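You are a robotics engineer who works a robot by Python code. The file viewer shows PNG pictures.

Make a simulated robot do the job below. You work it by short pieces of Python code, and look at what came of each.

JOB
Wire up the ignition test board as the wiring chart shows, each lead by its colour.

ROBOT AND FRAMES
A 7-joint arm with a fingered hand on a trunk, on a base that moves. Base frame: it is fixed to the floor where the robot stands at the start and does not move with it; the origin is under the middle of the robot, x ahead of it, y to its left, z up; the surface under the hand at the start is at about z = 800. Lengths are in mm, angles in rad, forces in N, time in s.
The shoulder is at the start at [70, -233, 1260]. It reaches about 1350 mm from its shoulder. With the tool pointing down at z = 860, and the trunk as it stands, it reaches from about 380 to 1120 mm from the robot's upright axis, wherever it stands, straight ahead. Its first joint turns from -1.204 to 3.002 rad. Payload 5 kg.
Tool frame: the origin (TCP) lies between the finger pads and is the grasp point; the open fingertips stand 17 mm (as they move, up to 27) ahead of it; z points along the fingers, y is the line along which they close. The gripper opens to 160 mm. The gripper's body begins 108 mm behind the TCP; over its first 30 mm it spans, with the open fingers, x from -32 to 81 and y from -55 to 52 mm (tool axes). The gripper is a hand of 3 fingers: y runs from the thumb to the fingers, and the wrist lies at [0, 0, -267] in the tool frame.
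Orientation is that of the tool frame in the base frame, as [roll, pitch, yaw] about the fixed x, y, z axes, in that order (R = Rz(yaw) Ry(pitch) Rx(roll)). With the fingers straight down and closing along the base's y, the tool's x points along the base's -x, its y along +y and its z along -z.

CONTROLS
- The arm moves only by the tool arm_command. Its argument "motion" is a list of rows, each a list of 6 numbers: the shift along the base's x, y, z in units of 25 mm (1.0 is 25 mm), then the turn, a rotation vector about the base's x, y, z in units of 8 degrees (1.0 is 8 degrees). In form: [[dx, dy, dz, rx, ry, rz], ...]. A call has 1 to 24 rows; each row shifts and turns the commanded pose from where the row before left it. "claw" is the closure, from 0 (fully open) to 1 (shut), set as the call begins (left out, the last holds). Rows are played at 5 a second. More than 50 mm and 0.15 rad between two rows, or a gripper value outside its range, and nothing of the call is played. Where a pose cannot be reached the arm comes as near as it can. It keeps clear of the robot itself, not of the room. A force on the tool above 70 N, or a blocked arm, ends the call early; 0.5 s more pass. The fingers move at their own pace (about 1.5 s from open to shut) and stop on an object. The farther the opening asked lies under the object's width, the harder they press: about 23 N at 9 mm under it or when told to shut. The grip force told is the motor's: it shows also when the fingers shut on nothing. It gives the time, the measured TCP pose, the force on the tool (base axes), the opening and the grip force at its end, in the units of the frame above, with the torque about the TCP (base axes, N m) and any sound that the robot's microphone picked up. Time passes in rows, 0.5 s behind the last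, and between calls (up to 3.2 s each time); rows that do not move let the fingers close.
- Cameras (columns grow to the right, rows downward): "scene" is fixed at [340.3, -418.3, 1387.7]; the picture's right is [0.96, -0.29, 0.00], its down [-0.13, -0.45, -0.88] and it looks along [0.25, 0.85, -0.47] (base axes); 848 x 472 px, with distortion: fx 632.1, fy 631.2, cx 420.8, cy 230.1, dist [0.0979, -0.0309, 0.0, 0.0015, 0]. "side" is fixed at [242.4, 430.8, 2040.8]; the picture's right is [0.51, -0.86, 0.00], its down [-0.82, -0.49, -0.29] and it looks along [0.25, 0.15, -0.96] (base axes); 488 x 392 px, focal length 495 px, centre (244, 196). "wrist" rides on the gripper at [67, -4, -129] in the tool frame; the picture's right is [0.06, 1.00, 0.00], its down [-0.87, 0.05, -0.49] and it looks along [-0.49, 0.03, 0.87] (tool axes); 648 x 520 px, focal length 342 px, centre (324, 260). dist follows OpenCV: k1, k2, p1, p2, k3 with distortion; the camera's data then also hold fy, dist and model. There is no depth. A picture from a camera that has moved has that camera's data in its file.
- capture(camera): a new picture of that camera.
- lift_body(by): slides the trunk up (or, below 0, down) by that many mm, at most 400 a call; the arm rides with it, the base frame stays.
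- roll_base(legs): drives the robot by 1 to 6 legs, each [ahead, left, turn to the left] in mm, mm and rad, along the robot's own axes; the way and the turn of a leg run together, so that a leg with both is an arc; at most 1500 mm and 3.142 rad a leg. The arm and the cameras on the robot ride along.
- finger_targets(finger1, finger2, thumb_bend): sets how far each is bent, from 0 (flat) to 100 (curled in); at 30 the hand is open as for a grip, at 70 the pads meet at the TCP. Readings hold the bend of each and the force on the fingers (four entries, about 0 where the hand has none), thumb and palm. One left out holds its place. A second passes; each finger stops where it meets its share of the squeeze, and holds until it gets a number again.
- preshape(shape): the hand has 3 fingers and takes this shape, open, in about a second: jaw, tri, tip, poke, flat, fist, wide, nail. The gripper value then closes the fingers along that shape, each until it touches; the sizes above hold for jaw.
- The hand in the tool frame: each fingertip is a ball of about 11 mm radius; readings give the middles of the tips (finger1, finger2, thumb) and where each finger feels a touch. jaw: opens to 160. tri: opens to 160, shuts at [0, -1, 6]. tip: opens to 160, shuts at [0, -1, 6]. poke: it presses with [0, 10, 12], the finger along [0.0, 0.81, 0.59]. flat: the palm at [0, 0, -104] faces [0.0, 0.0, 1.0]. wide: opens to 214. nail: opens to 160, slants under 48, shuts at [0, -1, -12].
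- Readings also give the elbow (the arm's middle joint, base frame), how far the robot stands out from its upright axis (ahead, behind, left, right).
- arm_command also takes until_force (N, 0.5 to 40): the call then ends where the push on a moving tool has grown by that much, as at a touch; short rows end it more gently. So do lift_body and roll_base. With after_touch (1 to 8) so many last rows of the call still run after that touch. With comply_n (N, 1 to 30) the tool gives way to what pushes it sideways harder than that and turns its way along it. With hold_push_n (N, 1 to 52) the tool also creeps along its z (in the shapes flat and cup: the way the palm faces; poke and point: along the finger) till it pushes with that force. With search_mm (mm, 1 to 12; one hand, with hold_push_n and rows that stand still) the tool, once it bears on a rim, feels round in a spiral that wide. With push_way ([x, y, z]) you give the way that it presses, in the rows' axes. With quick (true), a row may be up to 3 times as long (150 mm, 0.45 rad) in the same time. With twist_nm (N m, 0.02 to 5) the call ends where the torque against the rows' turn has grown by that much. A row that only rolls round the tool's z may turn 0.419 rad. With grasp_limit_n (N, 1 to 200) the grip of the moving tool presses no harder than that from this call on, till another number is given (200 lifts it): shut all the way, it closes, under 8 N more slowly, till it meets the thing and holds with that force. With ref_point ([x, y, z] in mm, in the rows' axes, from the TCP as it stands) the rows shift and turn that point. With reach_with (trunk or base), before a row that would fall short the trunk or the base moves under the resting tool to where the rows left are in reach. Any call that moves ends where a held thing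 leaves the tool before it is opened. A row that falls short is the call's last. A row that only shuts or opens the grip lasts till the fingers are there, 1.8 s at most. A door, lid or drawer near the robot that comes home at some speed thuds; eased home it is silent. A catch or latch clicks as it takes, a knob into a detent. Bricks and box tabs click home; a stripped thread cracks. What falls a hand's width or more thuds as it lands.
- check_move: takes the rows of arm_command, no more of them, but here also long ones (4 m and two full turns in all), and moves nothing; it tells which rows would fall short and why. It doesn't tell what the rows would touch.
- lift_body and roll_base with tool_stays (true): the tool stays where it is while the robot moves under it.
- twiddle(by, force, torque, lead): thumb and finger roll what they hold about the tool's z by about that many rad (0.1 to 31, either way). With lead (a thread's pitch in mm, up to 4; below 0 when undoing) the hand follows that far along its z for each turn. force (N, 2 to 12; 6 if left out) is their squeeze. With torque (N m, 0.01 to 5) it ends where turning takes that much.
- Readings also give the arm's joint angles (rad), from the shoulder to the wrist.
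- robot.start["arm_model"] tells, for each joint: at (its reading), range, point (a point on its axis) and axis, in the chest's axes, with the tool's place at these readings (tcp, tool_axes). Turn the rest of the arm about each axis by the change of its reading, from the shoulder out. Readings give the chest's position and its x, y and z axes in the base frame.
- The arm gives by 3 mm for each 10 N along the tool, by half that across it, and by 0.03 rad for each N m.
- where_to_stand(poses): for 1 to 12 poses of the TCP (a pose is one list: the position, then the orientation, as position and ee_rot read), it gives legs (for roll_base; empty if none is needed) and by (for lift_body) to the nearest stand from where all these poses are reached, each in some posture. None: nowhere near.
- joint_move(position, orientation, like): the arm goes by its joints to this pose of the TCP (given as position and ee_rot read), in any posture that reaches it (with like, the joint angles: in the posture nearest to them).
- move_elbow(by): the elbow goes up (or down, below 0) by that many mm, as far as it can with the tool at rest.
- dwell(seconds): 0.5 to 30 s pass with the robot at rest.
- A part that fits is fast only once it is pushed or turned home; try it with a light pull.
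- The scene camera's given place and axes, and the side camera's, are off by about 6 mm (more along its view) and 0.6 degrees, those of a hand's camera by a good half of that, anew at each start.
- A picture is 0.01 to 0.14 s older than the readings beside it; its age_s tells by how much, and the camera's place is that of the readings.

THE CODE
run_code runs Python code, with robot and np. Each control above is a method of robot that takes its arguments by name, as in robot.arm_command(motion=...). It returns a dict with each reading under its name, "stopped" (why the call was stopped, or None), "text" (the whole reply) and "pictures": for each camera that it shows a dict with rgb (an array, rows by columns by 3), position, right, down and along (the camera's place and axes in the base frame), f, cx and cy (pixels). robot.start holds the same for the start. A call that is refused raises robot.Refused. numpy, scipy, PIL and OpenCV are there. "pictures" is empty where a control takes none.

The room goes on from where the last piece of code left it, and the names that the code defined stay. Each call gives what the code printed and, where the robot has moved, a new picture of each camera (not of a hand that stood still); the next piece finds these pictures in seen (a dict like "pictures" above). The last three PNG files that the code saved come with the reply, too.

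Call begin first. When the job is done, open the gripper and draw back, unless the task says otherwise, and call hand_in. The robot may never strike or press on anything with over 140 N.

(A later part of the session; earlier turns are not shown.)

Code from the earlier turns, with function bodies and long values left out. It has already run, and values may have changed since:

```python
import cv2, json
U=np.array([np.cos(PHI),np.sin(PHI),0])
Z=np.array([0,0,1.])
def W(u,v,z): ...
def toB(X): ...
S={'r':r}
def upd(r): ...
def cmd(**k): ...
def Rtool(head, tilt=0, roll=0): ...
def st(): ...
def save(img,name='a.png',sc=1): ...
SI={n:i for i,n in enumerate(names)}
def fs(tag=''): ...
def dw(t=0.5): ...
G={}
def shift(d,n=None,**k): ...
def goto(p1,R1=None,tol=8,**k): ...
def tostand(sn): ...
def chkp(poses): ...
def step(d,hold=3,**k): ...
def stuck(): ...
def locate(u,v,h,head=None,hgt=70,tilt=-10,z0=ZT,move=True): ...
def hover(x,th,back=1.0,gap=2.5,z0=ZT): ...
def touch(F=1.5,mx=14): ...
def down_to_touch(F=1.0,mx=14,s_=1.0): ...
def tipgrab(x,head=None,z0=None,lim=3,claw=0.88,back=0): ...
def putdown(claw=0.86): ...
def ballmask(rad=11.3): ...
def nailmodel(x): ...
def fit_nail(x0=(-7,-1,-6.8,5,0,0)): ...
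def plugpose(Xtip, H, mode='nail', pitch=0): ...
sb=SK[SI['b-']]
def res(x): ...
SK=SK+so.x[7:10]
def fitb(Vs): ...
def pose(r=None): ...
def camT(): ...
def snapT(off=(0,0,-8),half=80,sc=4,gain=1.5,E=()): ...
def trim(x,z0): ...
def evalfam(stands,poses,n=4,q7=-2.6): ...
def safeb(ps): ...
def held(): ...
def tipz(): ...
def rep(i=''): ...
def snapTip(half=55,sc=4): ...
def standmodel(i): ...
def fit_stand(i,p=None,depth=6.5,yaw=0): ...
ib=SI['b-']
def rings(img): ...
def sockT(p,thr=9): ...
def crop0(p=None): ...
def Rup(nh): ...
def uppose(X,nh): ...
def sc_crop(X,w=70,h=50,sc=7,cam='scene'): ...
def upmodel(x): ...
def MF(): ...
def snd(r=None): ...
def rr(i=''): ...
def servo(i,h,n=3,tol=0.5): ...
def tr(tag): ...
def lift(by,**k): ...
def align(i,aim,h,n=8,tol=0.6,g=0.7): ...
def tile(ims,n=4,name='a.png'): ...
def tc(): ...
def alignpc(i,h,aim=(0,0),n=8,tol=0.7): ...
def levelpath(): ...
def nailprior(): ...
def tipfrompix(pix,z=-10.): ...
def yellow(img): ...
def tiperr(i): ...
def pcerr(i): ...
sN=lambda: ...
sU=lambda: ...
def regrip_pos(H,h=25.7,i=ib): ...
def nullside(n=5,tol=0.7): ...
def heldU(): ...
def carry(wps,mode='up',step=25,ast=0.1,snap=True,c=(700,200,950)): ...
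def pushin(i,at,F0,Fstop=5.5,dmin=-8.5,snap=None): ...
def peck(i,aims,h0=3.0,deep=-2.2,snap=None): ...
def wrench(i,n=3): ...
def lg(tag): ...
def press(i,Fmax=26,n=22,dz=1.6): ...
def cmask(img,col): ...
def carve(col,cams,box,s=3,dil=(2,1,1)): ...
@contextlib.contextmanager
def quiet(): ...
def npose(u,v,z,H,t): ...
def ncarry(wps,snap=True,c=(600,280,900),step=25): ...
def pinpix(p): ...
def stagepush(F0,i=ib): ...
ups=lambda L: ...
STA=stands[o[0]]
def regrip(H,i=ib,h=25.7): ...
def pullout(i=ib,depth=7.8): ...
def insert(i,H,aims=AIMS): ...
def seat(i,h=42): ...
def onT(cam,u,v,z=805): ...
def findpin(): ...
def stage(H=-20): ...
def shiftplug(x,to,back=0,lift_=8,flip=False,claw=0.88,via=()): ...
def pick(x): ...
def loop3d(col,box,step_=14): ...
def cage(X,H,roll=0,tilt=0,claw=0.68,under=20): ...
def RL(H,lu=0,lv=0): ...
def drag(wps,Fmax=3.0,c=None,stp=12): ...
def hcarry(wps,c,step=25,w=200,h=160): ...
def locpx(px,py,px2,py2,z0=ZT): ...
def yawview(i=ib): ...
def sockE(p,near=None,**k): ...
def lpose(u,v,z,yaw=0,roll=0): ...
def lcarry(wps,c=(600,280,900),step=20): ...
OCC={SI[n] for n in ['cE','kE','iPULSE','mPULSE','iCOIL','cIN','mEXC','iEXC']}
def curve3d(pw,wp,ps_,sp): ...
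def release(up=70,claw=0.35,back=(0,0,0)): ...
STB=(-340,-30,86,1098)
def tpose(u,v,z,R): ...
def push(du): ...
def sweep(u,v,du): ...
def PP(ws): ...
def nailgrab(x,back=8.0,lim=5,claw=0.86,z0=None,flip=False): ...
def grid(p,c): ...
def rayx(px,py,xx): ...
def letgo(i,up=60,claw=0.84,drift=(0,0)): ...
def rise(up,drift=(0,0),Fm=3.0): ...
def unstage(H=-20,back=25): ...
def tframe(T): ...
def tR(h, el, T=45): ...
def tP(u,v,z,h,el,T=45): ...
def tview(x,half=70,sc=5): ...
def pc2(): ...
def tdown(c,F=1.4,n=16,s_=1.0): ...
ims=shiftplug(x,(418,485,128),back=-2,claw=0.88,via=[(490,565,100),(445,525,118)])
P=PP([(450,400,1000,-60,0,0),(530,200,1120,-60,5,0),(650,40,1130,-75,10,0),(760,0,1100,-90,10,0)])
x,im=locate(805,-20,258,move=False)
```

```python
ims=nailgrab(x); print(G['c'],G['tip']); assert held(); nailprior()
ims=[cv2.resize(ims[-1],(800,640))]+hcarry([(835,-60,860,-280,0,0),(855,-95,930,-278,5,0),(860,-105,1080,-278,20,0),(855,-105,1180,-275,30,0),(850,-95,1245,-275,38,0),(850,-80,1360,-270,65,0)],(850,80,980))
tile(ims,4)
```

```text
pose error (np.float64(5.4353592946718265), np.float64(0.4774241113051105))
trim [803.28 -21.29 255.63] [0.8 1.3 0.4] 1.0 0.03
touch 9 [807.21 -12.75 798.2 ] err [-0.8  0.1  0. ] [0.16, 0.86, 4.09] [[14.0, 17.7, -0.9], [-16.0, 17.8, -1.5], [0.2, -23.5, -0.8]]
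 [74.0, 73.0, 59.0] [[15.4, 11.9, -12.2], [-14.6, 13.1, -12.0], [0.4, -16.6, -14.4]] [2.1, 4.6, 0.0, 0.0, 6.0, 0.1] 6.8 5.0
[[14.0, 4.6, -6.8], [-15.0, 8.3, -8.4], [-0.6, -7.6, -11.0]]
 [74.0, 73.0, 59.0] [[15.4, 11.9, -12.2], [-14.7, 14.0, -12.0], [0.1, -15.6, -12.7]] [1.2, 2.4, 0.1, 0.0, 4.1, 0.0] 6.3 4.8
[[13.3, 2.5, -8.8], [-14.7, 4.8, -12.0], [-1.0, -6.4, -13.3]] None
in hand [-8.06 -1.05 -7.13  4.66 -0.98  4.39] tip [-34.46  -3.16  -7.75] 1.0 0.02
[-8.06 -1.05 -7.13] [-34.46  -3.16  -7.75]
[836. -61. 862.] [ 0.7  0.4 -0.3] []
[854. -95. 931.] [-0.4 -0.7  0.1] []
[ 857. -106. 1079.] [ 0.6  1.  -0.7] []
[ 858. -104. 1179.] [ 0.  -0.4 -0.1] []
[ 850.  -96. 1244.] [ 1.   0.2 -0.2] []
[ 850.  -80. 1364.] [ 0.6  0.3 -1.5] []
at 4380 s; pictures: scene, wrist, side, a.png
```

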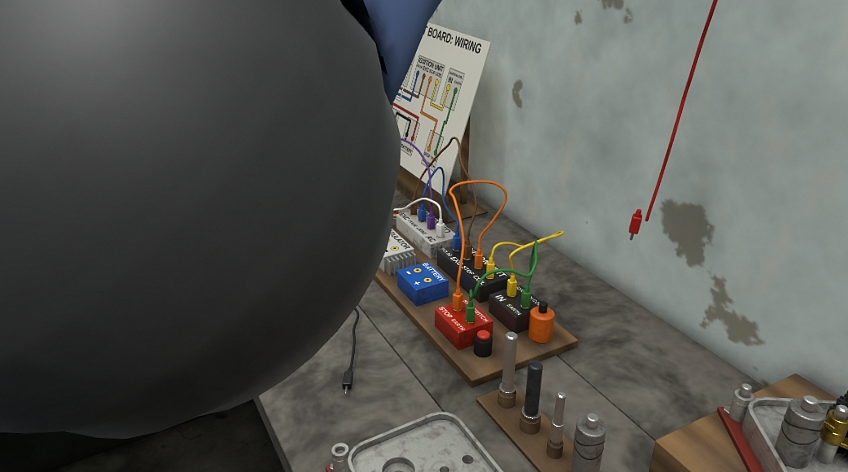

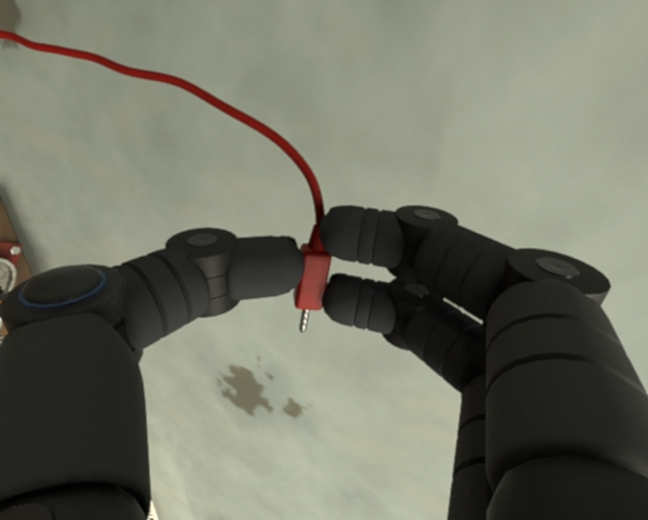

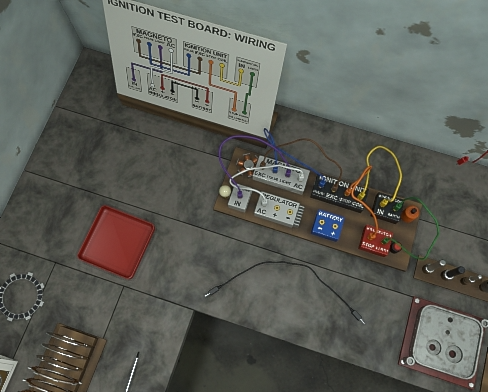

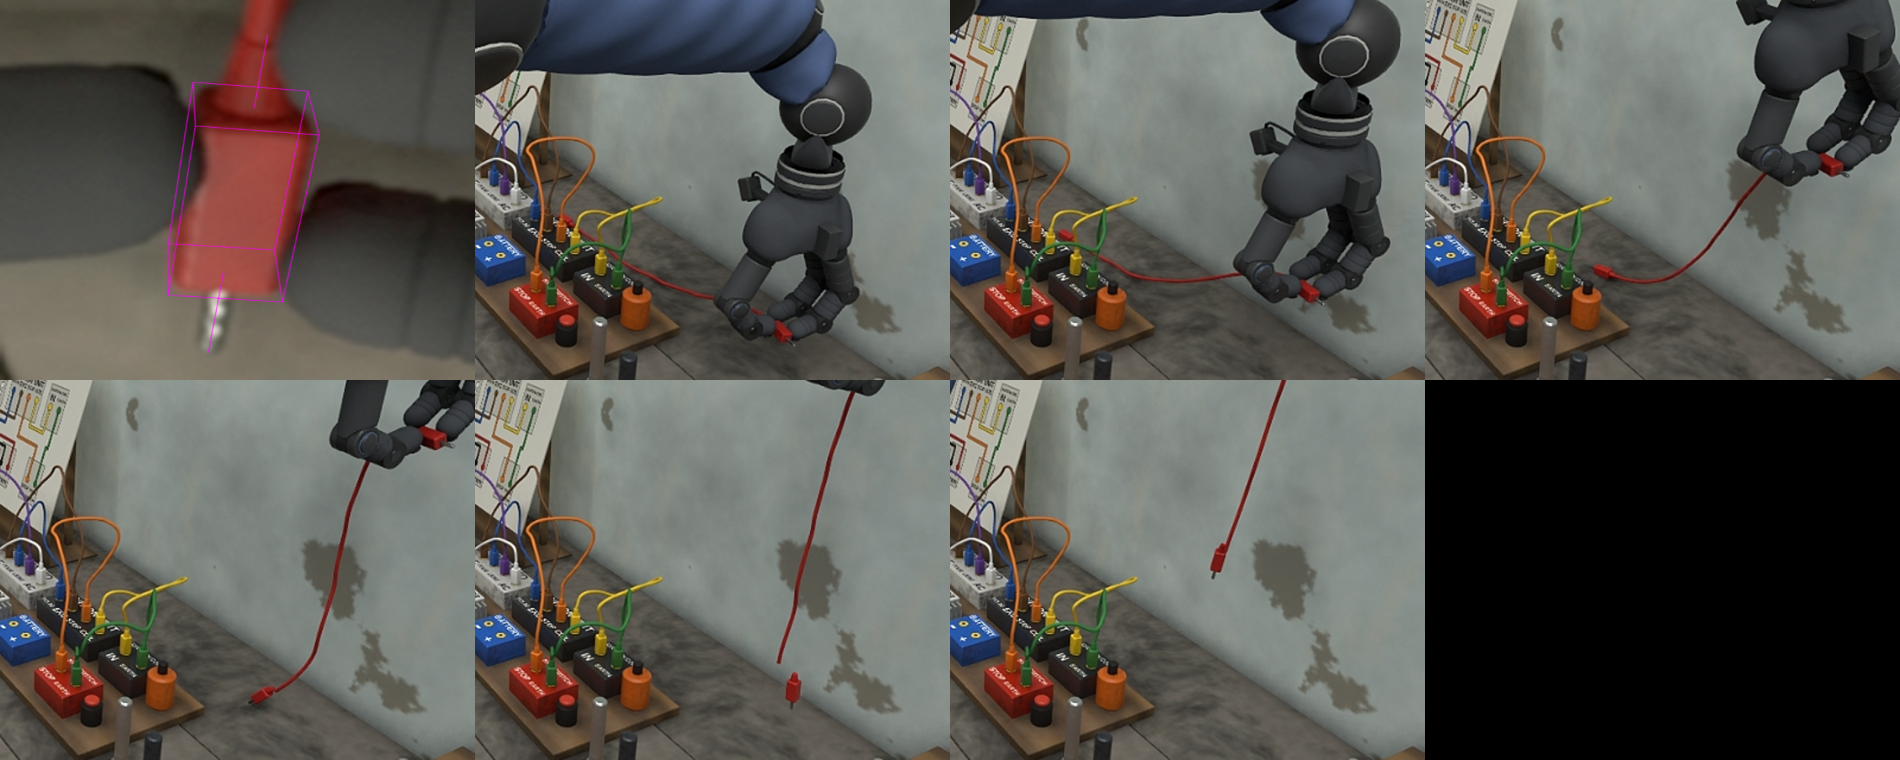

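```python
dw(1.5)
ims=hcarry([(810,-70,1400,-200,75,0),(780,-30,1410,-100,75,0)],(780,0,1050))
tostand(STA)
ims+=hcarry([(640,0,1410,-90,75,0),(520,150,1370,-60,65,0),(440,330,1285,10,48,0),(450,520,1260,65,45,0)],(560,300,950))
dw(2); tile(ims,3); fs()
```

```text
[ 809.  -69. 1398.] [ 0.2 -0.4 -0.4] []
[ 778.  -29. 1409.] [ 0.7  0.1 -0.6] []
stand [-465.   52.   87. 1098.] drift [5.3 0.2] [1.183, 2.398, -0.728, 1.389, -1.011, -0.503, -1.033]
[ 638.    1. 1411.] [-0.6  0.6  0.3] []
[ 519.  147. 1372.] [ 0.   0.1 -0.3] []
[ 442.  331. 1285.] [0.2 0.1 0.2] []
[ 449.  523. 1256.] [-0.7  0.1 -0.2] []
 [74.0, 73.0, 59.0] [[15.5, 11.7, -12.1], [-14.9, 12.7, -11.8], [0.1, -15.6, -12.7]] [1.3, 2.4, 0.0, 0.1, 3.7, 0.0] 5.9 4.5
at 4412 s; pictures: scene, wrist, side, a.png
```

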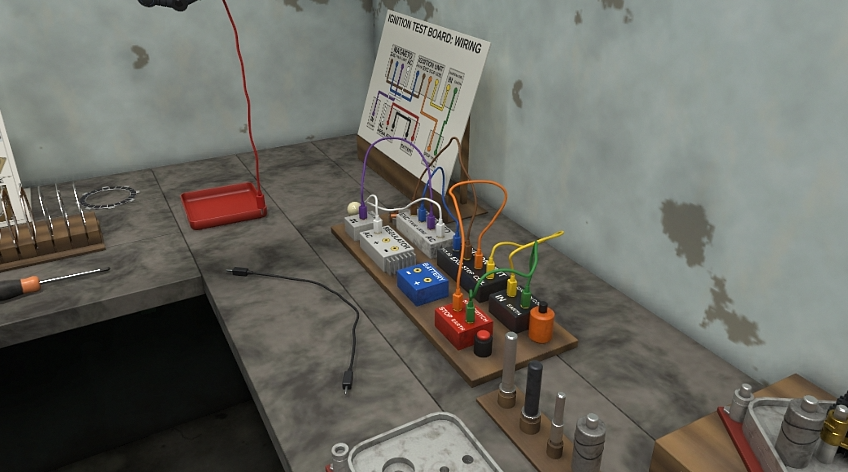

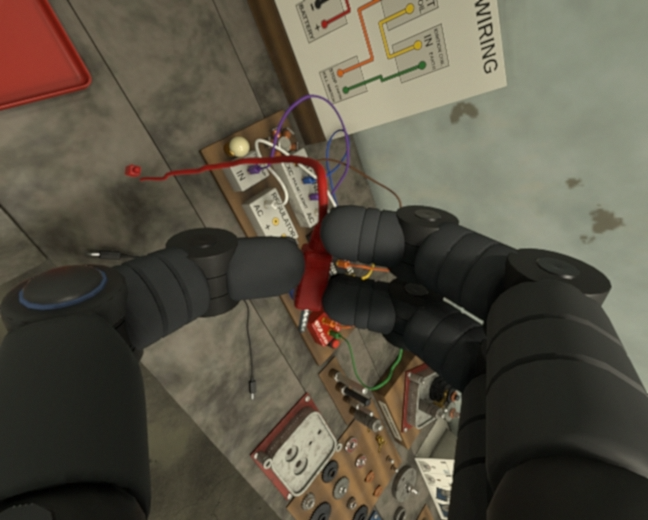

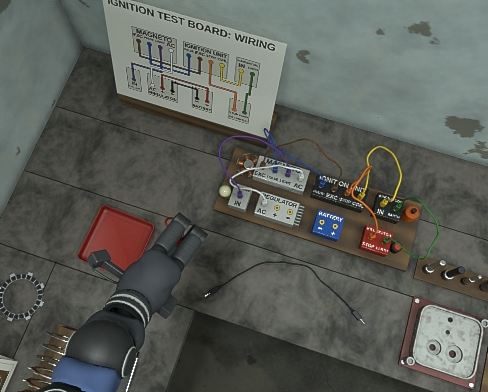

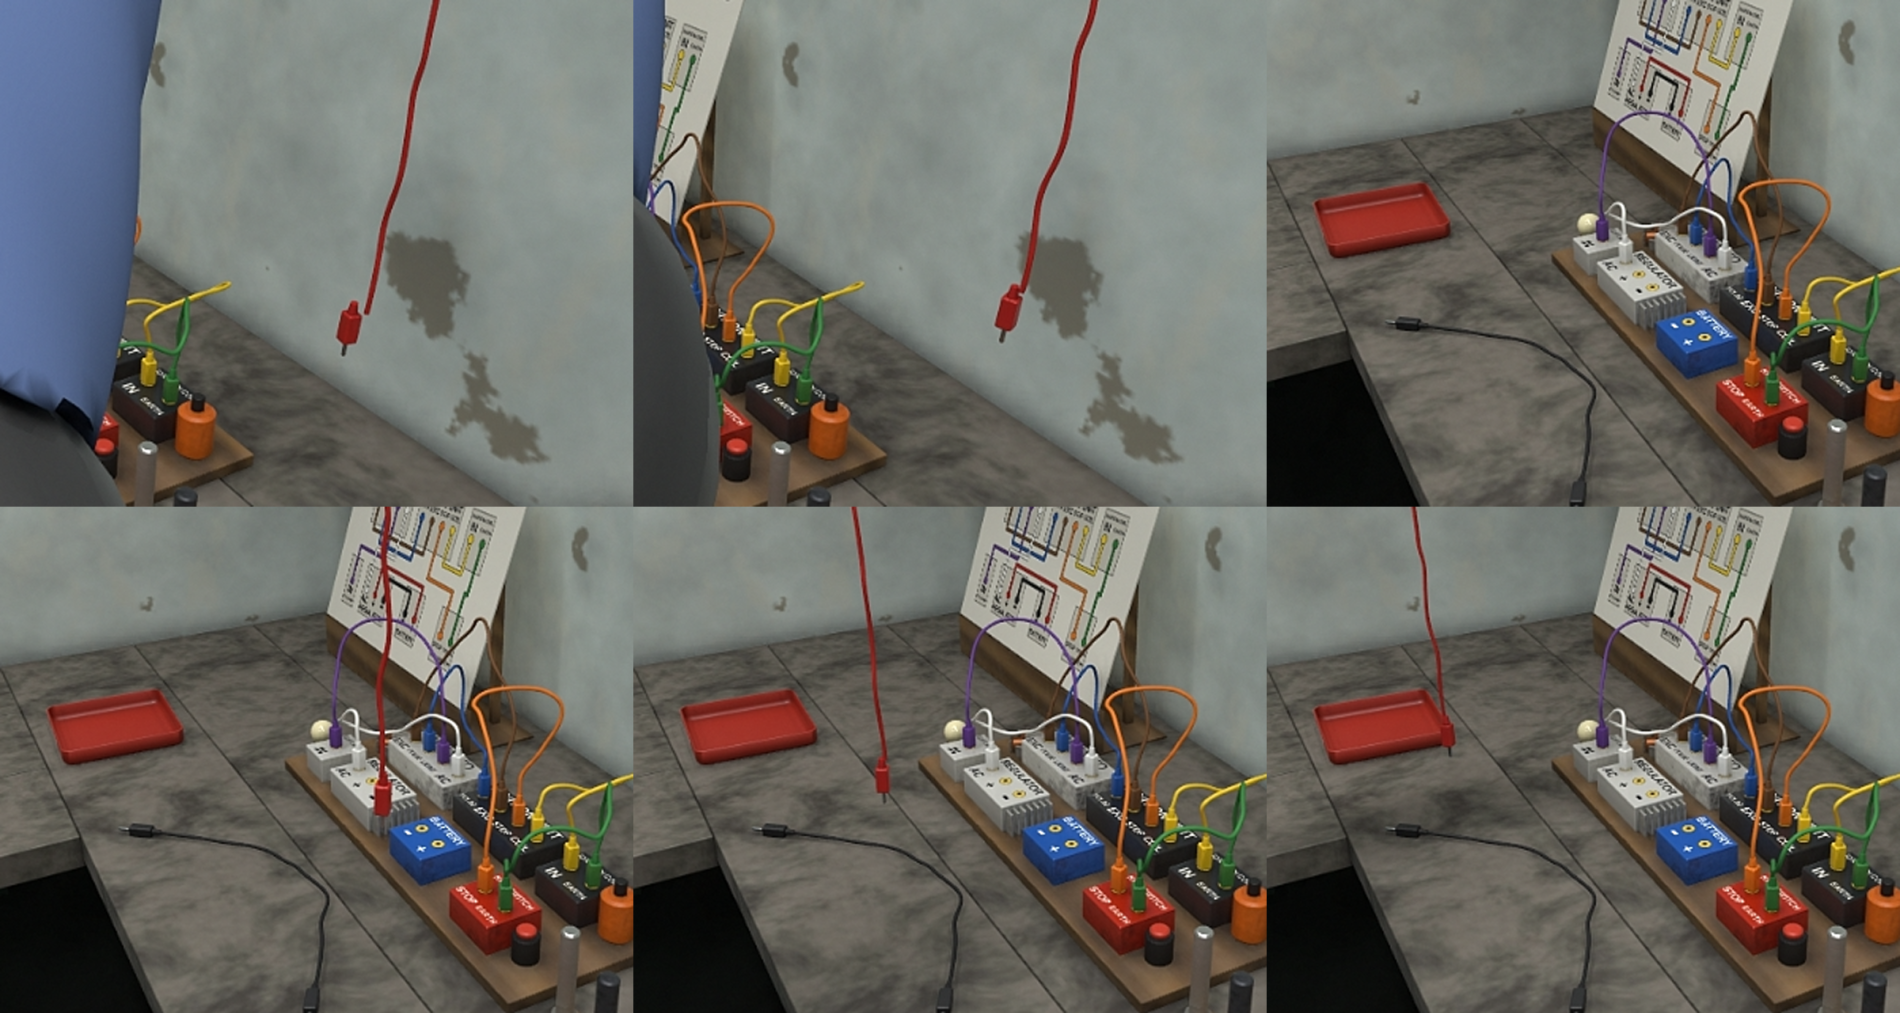

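```python
ims=hcarry([(455,530,1228,68,42,0),(475,500,1175,70,35,0),(480,415,1080,62,18,0),(480,325,1000,32,5,0)],(540,400,900),w=150,h=120)
ims+=ncarry([(455,300,985,15,20),(470,290,985,5,50)])
ims2=lcarry([(510,275,980,0,35),(565,262,925,0,32),(600,260,890,0,20),(631,260,859,0,0)])
im=findpin(); fs()
tile(ims+ims2[1::2],5); save(im,'b.png')
```

```text
[ 456.  527. 1229.] [-0.  -0.2 -0.5] []
[ 475.  501. 1175.] [ 0.1  0.6 -0.3] []
[ 480.  414. 1079.] [ 0.2  0.1 -0.5] []
[ 480.  328. 1002.] [ 0.1 -0.3  0.7] []
pin [300.95 330.55] 24.0 pitch 10.3 [-35.31  -4.61 -11.61]
 [74.0, 73.0, 59.0] [[15.5, 11.7, -12.1], [-14.9, 12.7, -11.8], [0.1, -15.6, -12.7]] [1.0, 2.1, 0.0, 0.1, 3.1, 0.1] 5.8 5.3
at 4434 s; pictures: scene, wrist, side, a.png, b.png
```

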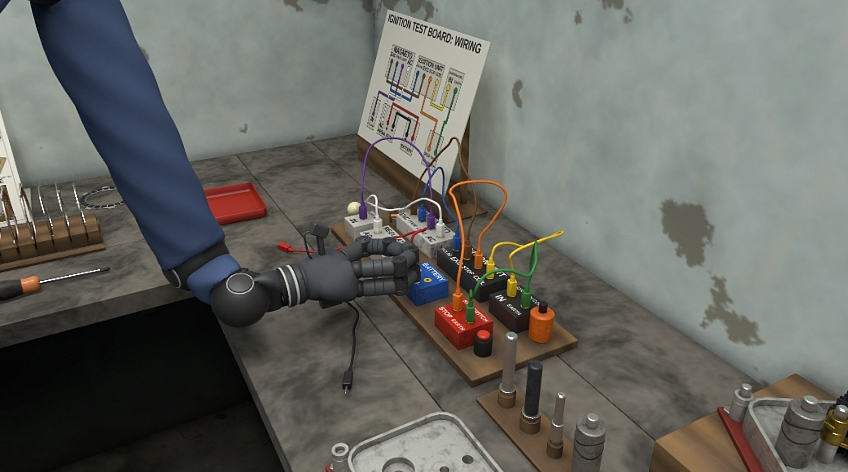

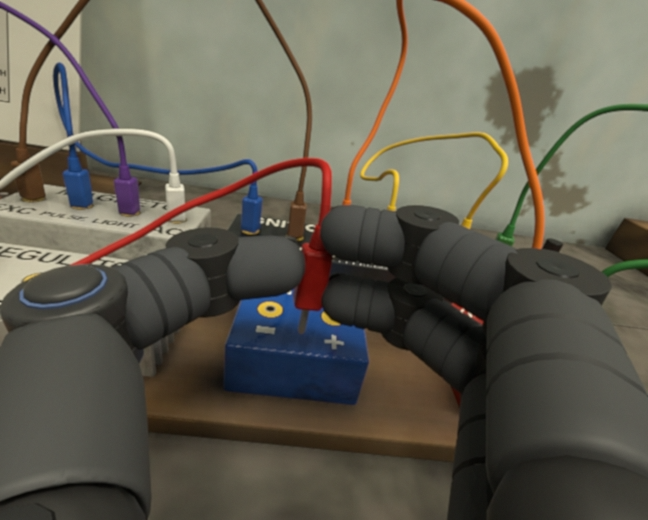

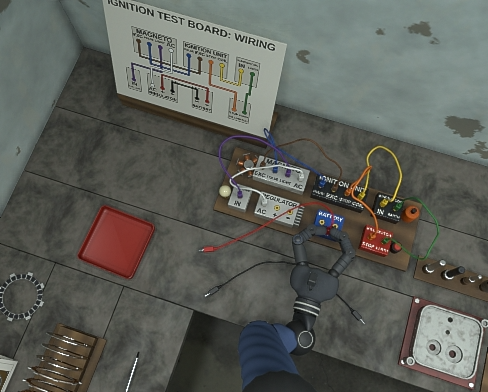

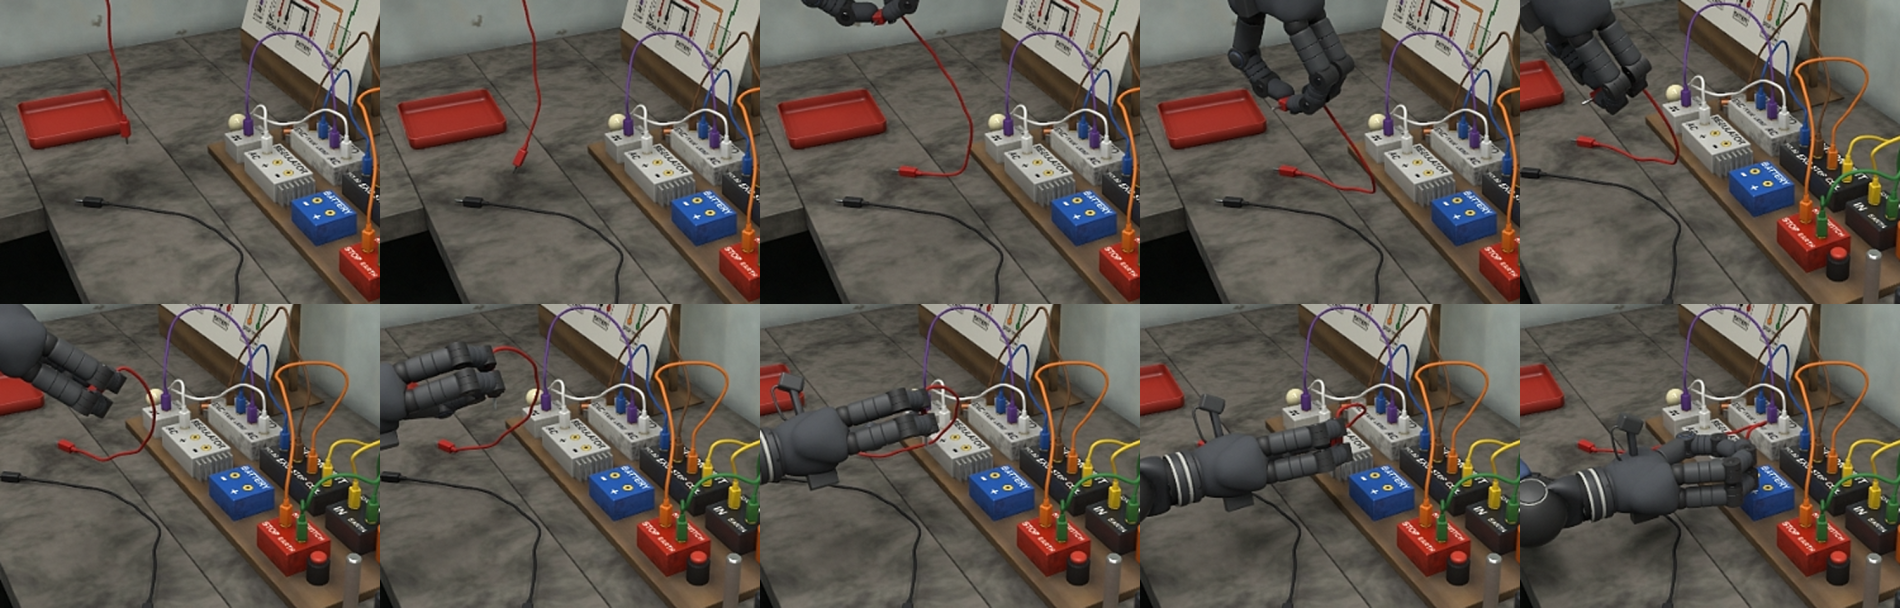

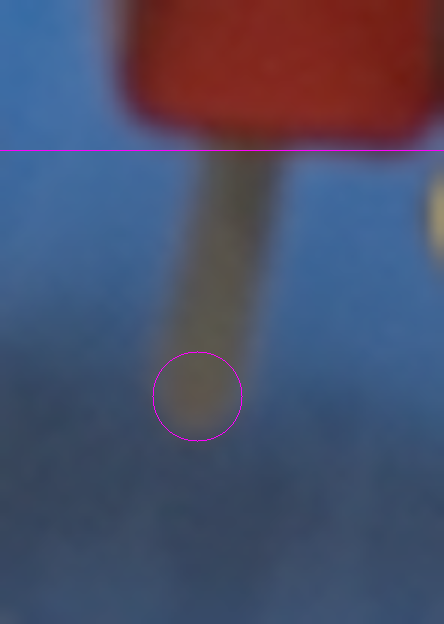

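```python
G['a']=np.array([-np.cos(np.radians(6.5)),-np.sin(np.radians(6.5)),0]); G['pitch']=13; print(tipfrompix(np.array([301.0,330.1]),-13.5))
with quiet(): goto(*plugpose(sb+Z*12-U*8,0),step=15); goto(*plugpose(sb+Z*7,0),step=15)
ok,ims,F0,at=peck(ib,[(-0.5,0),(-2.3,0),(1.3,0),(-1,-1.8),(-1,1.8)],deep=-3.2,snap=sN); print(ok,at)
tile(ims,4)
```

```text
[-33.4   -4.57 -13.5 ]
aim (-0.5, 0) at [-0.4  0.1  3. ]: [ 1.2 -0.5  0.8] F0.3 [ 0.5 -0.   0.5] F0.4 [-0.6  0.7  0.7] F1.1 [ 1.4 -0.  -2.4] F0.8 [ 1.8 -0.5 -3.5] F3.5
True [ 1.78 -0.54]
at 4446 s; pictures: scene, wrist, side, a.png
```

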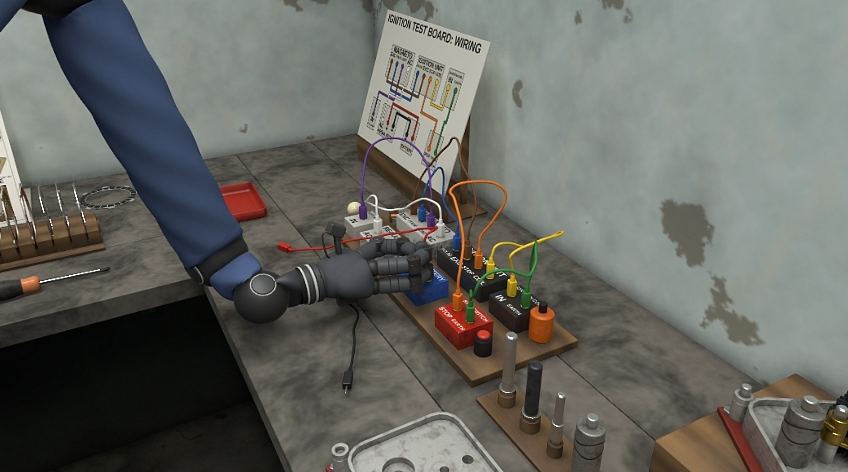

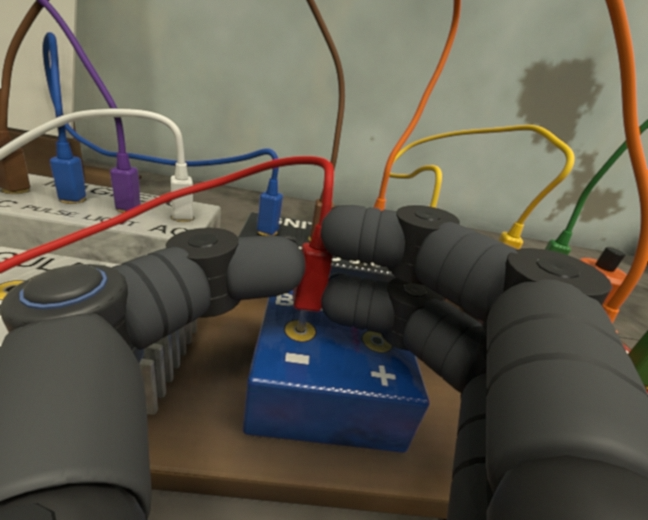

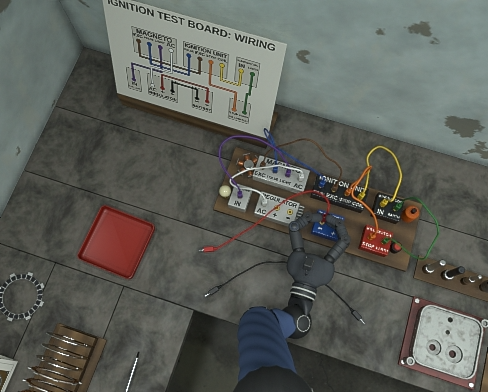

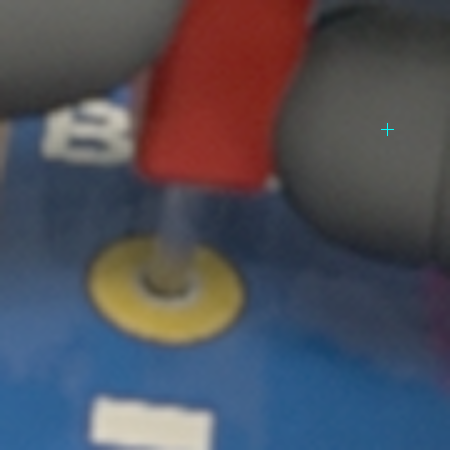

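```python
G['pitch']=16
ims=[stagepush(F0)]
ims.append(unstage(-15)); 
tile([cv2.resize(im,(475,475)) for im in ims]+[yawview()],4)
```

```text
[-0.9 -0.5 -2.1] F[-0.   0.8  5.6] 
[-1.6 -0.1 -2.6] F[1.1 0.6 5.9] 
[-2.  -0.1 -4.2] F[1.5 1.  6.6] 
[-1.9 -0.  -6.1] F[1.4 1.1 6.6] 
[-3.9 -0.1 -5.5] F[1.3 1.4 6. ] 
[-2.4  0.2 -7.9] F[0.8 0.7 6.4]
at 4467 s; pictures: scene, wrist, side, a.png
```

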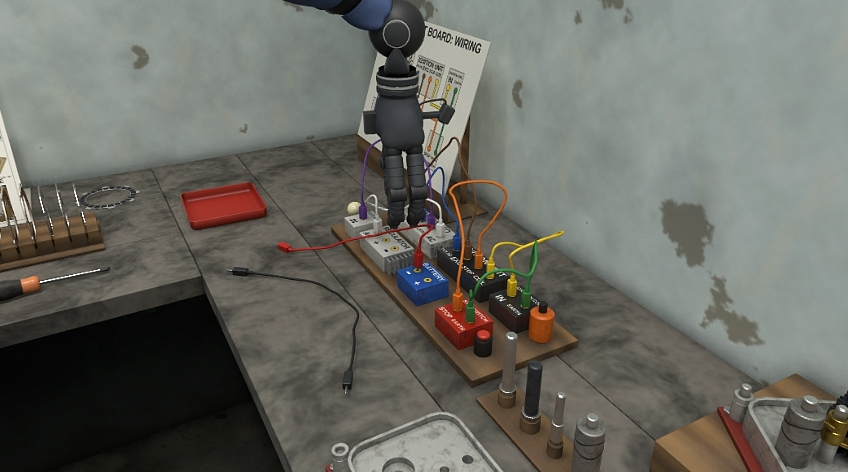

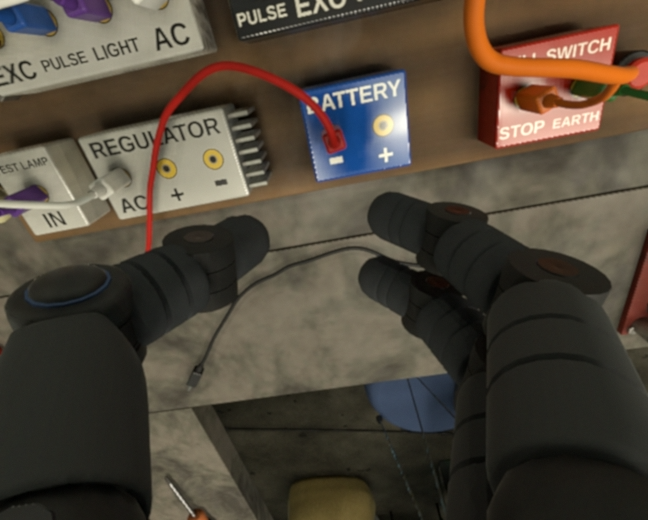

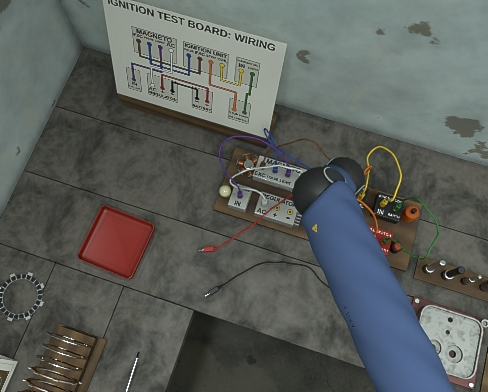

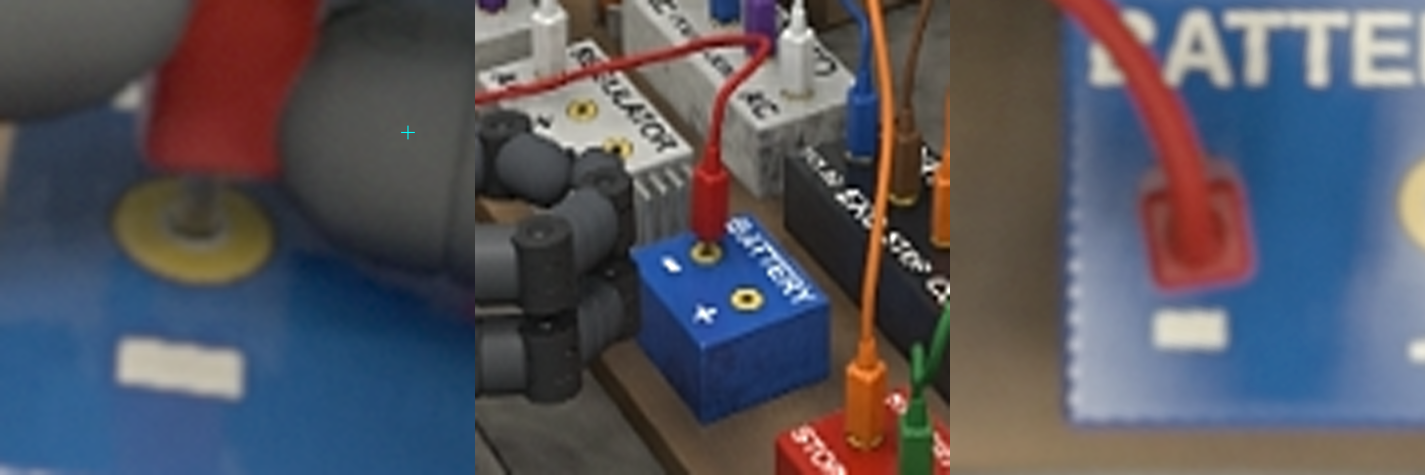

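```python
ims0=regrip(-22); ims0+=pullout()
it=SI['r+']; print(toB(SK[it]))
ims=carry([(661,277,888,-22),(620,290,905,5),(590,320,910,45),(590,375,905,65),(625,390,895,65),(661,393,885,65)],c=(640,400,900))
print(MF()); tile(ims+[ims0[-1]],4)
```

```text
pinch [69.0, 73.0, 69.0] [[14.8, 13.2, 7.0], [-14.9, 2.8, 2.8], [0.5, -13.1, 4.7]] [8.6, 0.0, 0.1, 0.1, 8.7, 0.0] 2.1 11.8
[-0.06 -0.02  0.16] [[10.4, 6.4, 6.0], None, [5.0, -5.2, 5.3]]
side 0 [ 0.34 -0.19  0.38]
tip [ 6.67 -0.65 39.78]
['27.1 F-2.5 ', '30.0 F-0.1 ', '32.2 F0.3 ', '33.6 F-0.2 ', '34.1 F-0.1 ', '37.6 F0.2 ']
out [69.0, 73.0, 69.0] [[14.8, 13.2, 7.0], [-14.9, 2.8, 2.8], [-0.2, -12.5, 5.3]] [9.2, 0.0, 0.1, 0.1, 9.6, 0.0] 0.5 12.1
[661.69 393.33 847.39]
[ 0.84 -0.39 -0.3 ]
at 4491 s; pictures: scene, wrist, side, a.png
```

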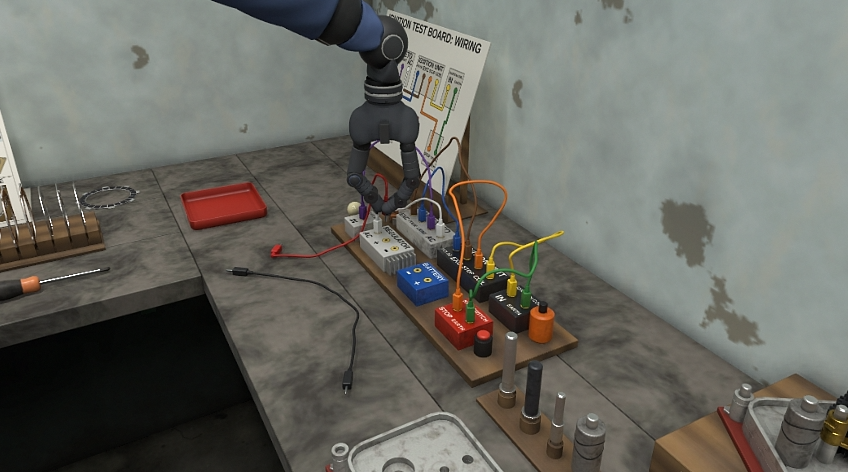

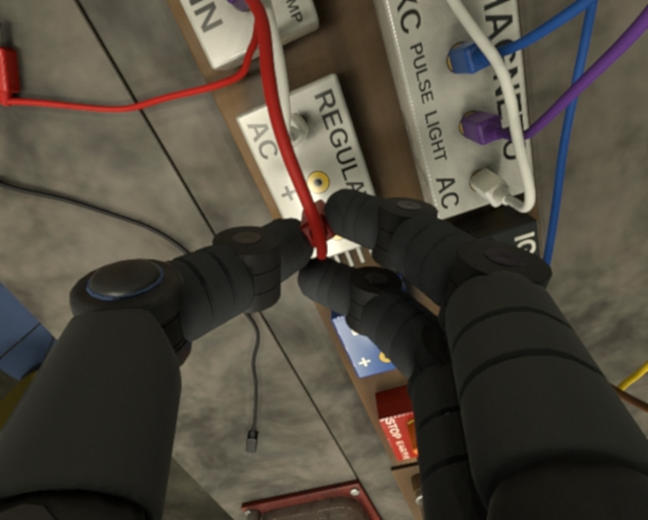

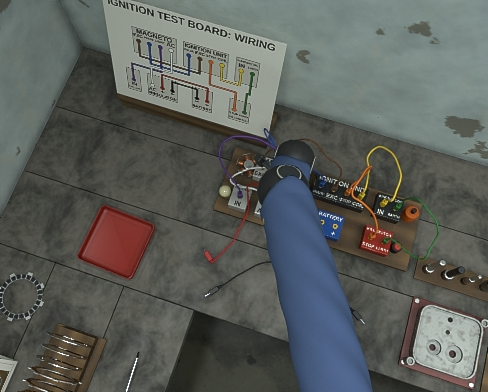

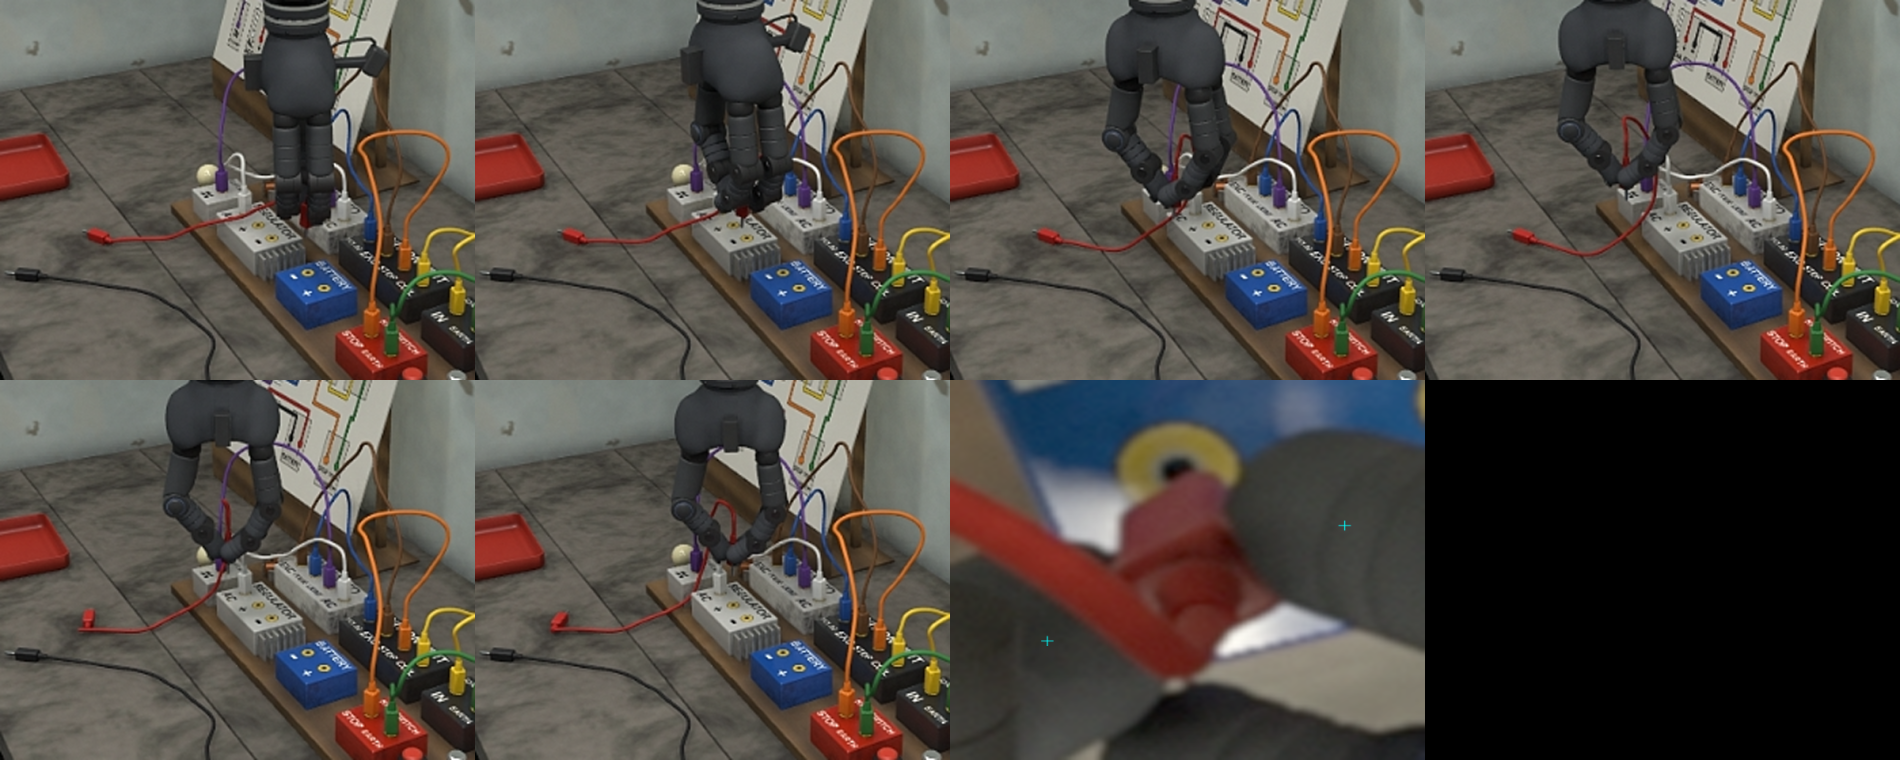

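```python
ok,ims=insert(it,68); print(MF())
tile(ims[-3:]+[sc_crop(SK[it]+Z*20,45,45,6)],4)
```

```text
aim (0, 0) at [-0.3 -0.4  2.7]: [-0.3 -0.4  1.3] F-0.3 [ 0.4 -0.5  0.8] F-0.9 [0.2 0.4 0.2] F-0.8 [-0.3 -0.3 -1.5] F-0.5 [ 0.6 -0.8 -3.1] F-0.5
True [ 0.58 -0.79]
[ 0.5 -0.2 -3.7] F[0.5 0.1 0.2] 
[ 0.4  0.2 -4.3] F[0.2 0.2 0.9] 
[ 0.   0.7 -4.6] F[0.9 0.4 1.8] 
[-0.5 -0.4 -6.7] F[1.  0.1 2.9] 
[ 0.4 -0.1 -6.3] F[-0.1 -0.   3.5] 
[ 0.3 -0.3 -7. ] F[0.2 0.4 3.2] 
[-0.3 -0.2 -7.5] F[0.4 0.  3.1] 
[ 0.2 -0.2 -7.7] F[-0.9 -0.3  3.8] 
[-0.2  0.2 -7.9] F[-0.7 -1.   6.4] 
[-1.22 -1.36  6.8 ]
at 4508 s; pictures: scene, wrist, side, a.png
```

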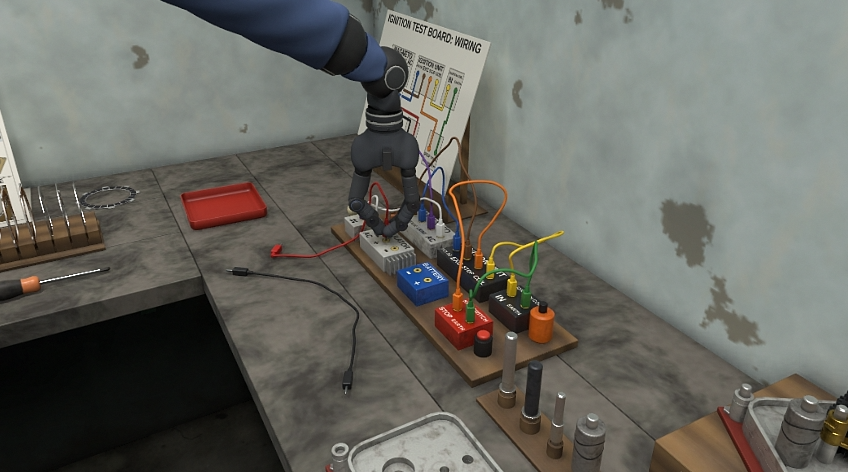

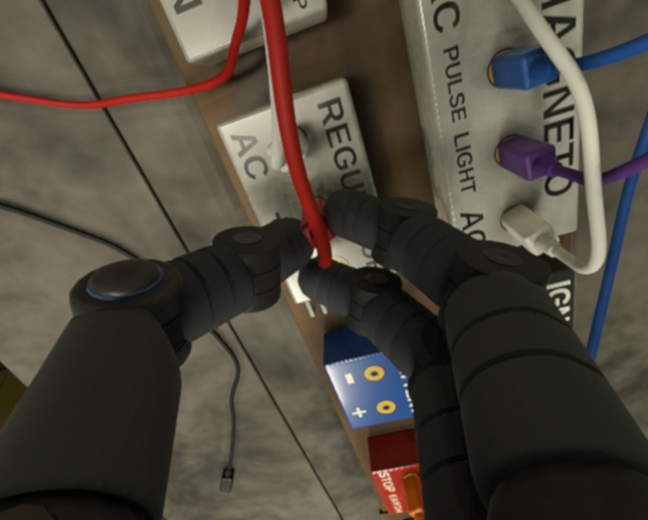

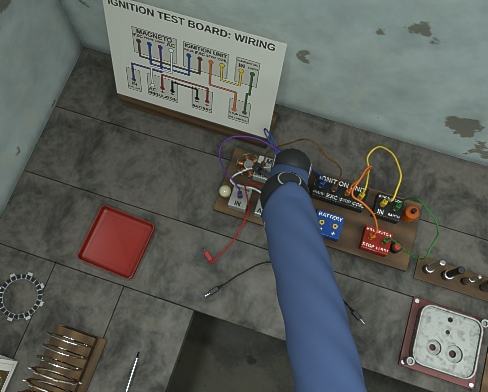

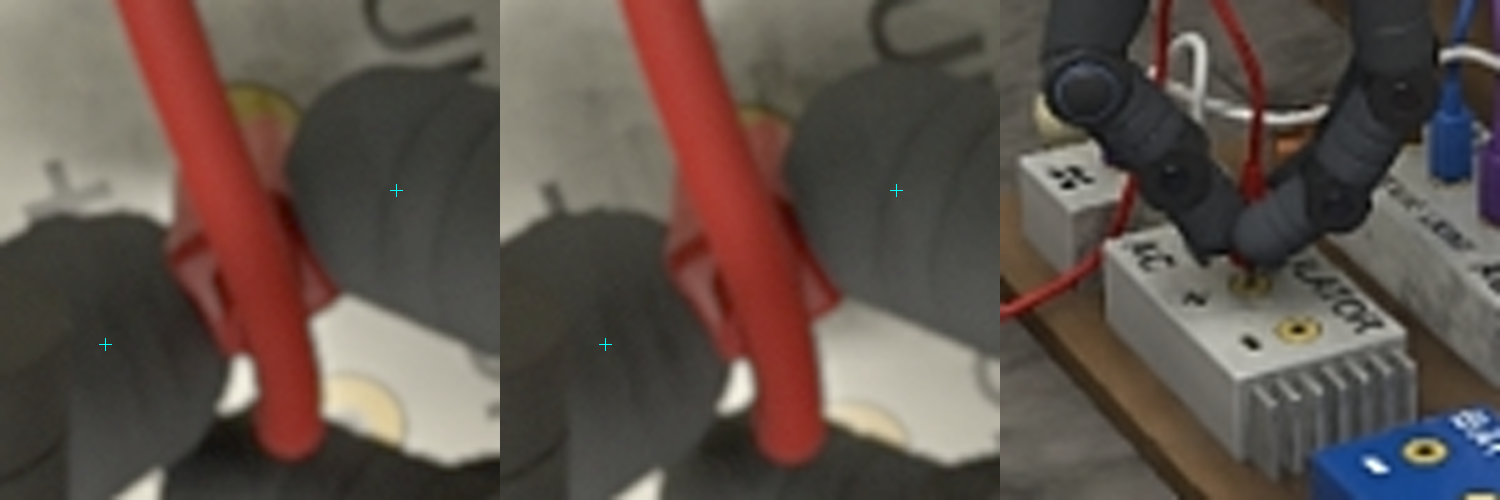

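```python
S['freeze']=S['e'].copy()
got,ims=seat(it); print(got)
if got: ok=letgo(it,54,drift=(-5,-25)); OCC.add(it); S['freeze']=None
tile(ims+[sc_crop(SK[it]+Z*20,45,45,6)],4)
```

```text
shut [71.0, 73.0, 70.0] [[15.4, 9.3, 6.2], [-15.0, 3.0, 4.9], [0.6, -10.7, 3.2]] [3.8, 0.0, 0.0, 0.1, 6.1, 0.1] 0.2 9.6
0 [-0.5 -0.2 41.4] [-0.4 -0.1  1.8] [  4. -35.  -3.] 4.3 6.8  []
1 [-0.7 -0.3 41.4] [-0.1  0.   4.4] [ 16. -36.  29.] 5.4 7.5  []
2 [-1.3 -0.4 40.3] [0.4 0.3 6.1] [-25. -29.  -3.] 6.3 8.1  []
3 [-1.3  0.3 39.9] [ 1.1 -0.1  7.8] [-25. -26.   3.] 7.8 8.7  []
4 [-2.3  0.1 38.7] [ 1.4 -0.2  9.3] [23. 37.  1.] 8.6 9.1  []
5 [-2.2  0.5 35. ] [1.2 0.4 7.4] [-10. -22.  -3.] 8.9 9.3  ['heard: snap']
True
last [-1.2  0.5 34.8] [0.2 0.5 8.7] []
off [655. 362. 950.] [ 0.  -0.4 -0.2]
at 4535 s; pictures: scene, wrist, side, a.png
```

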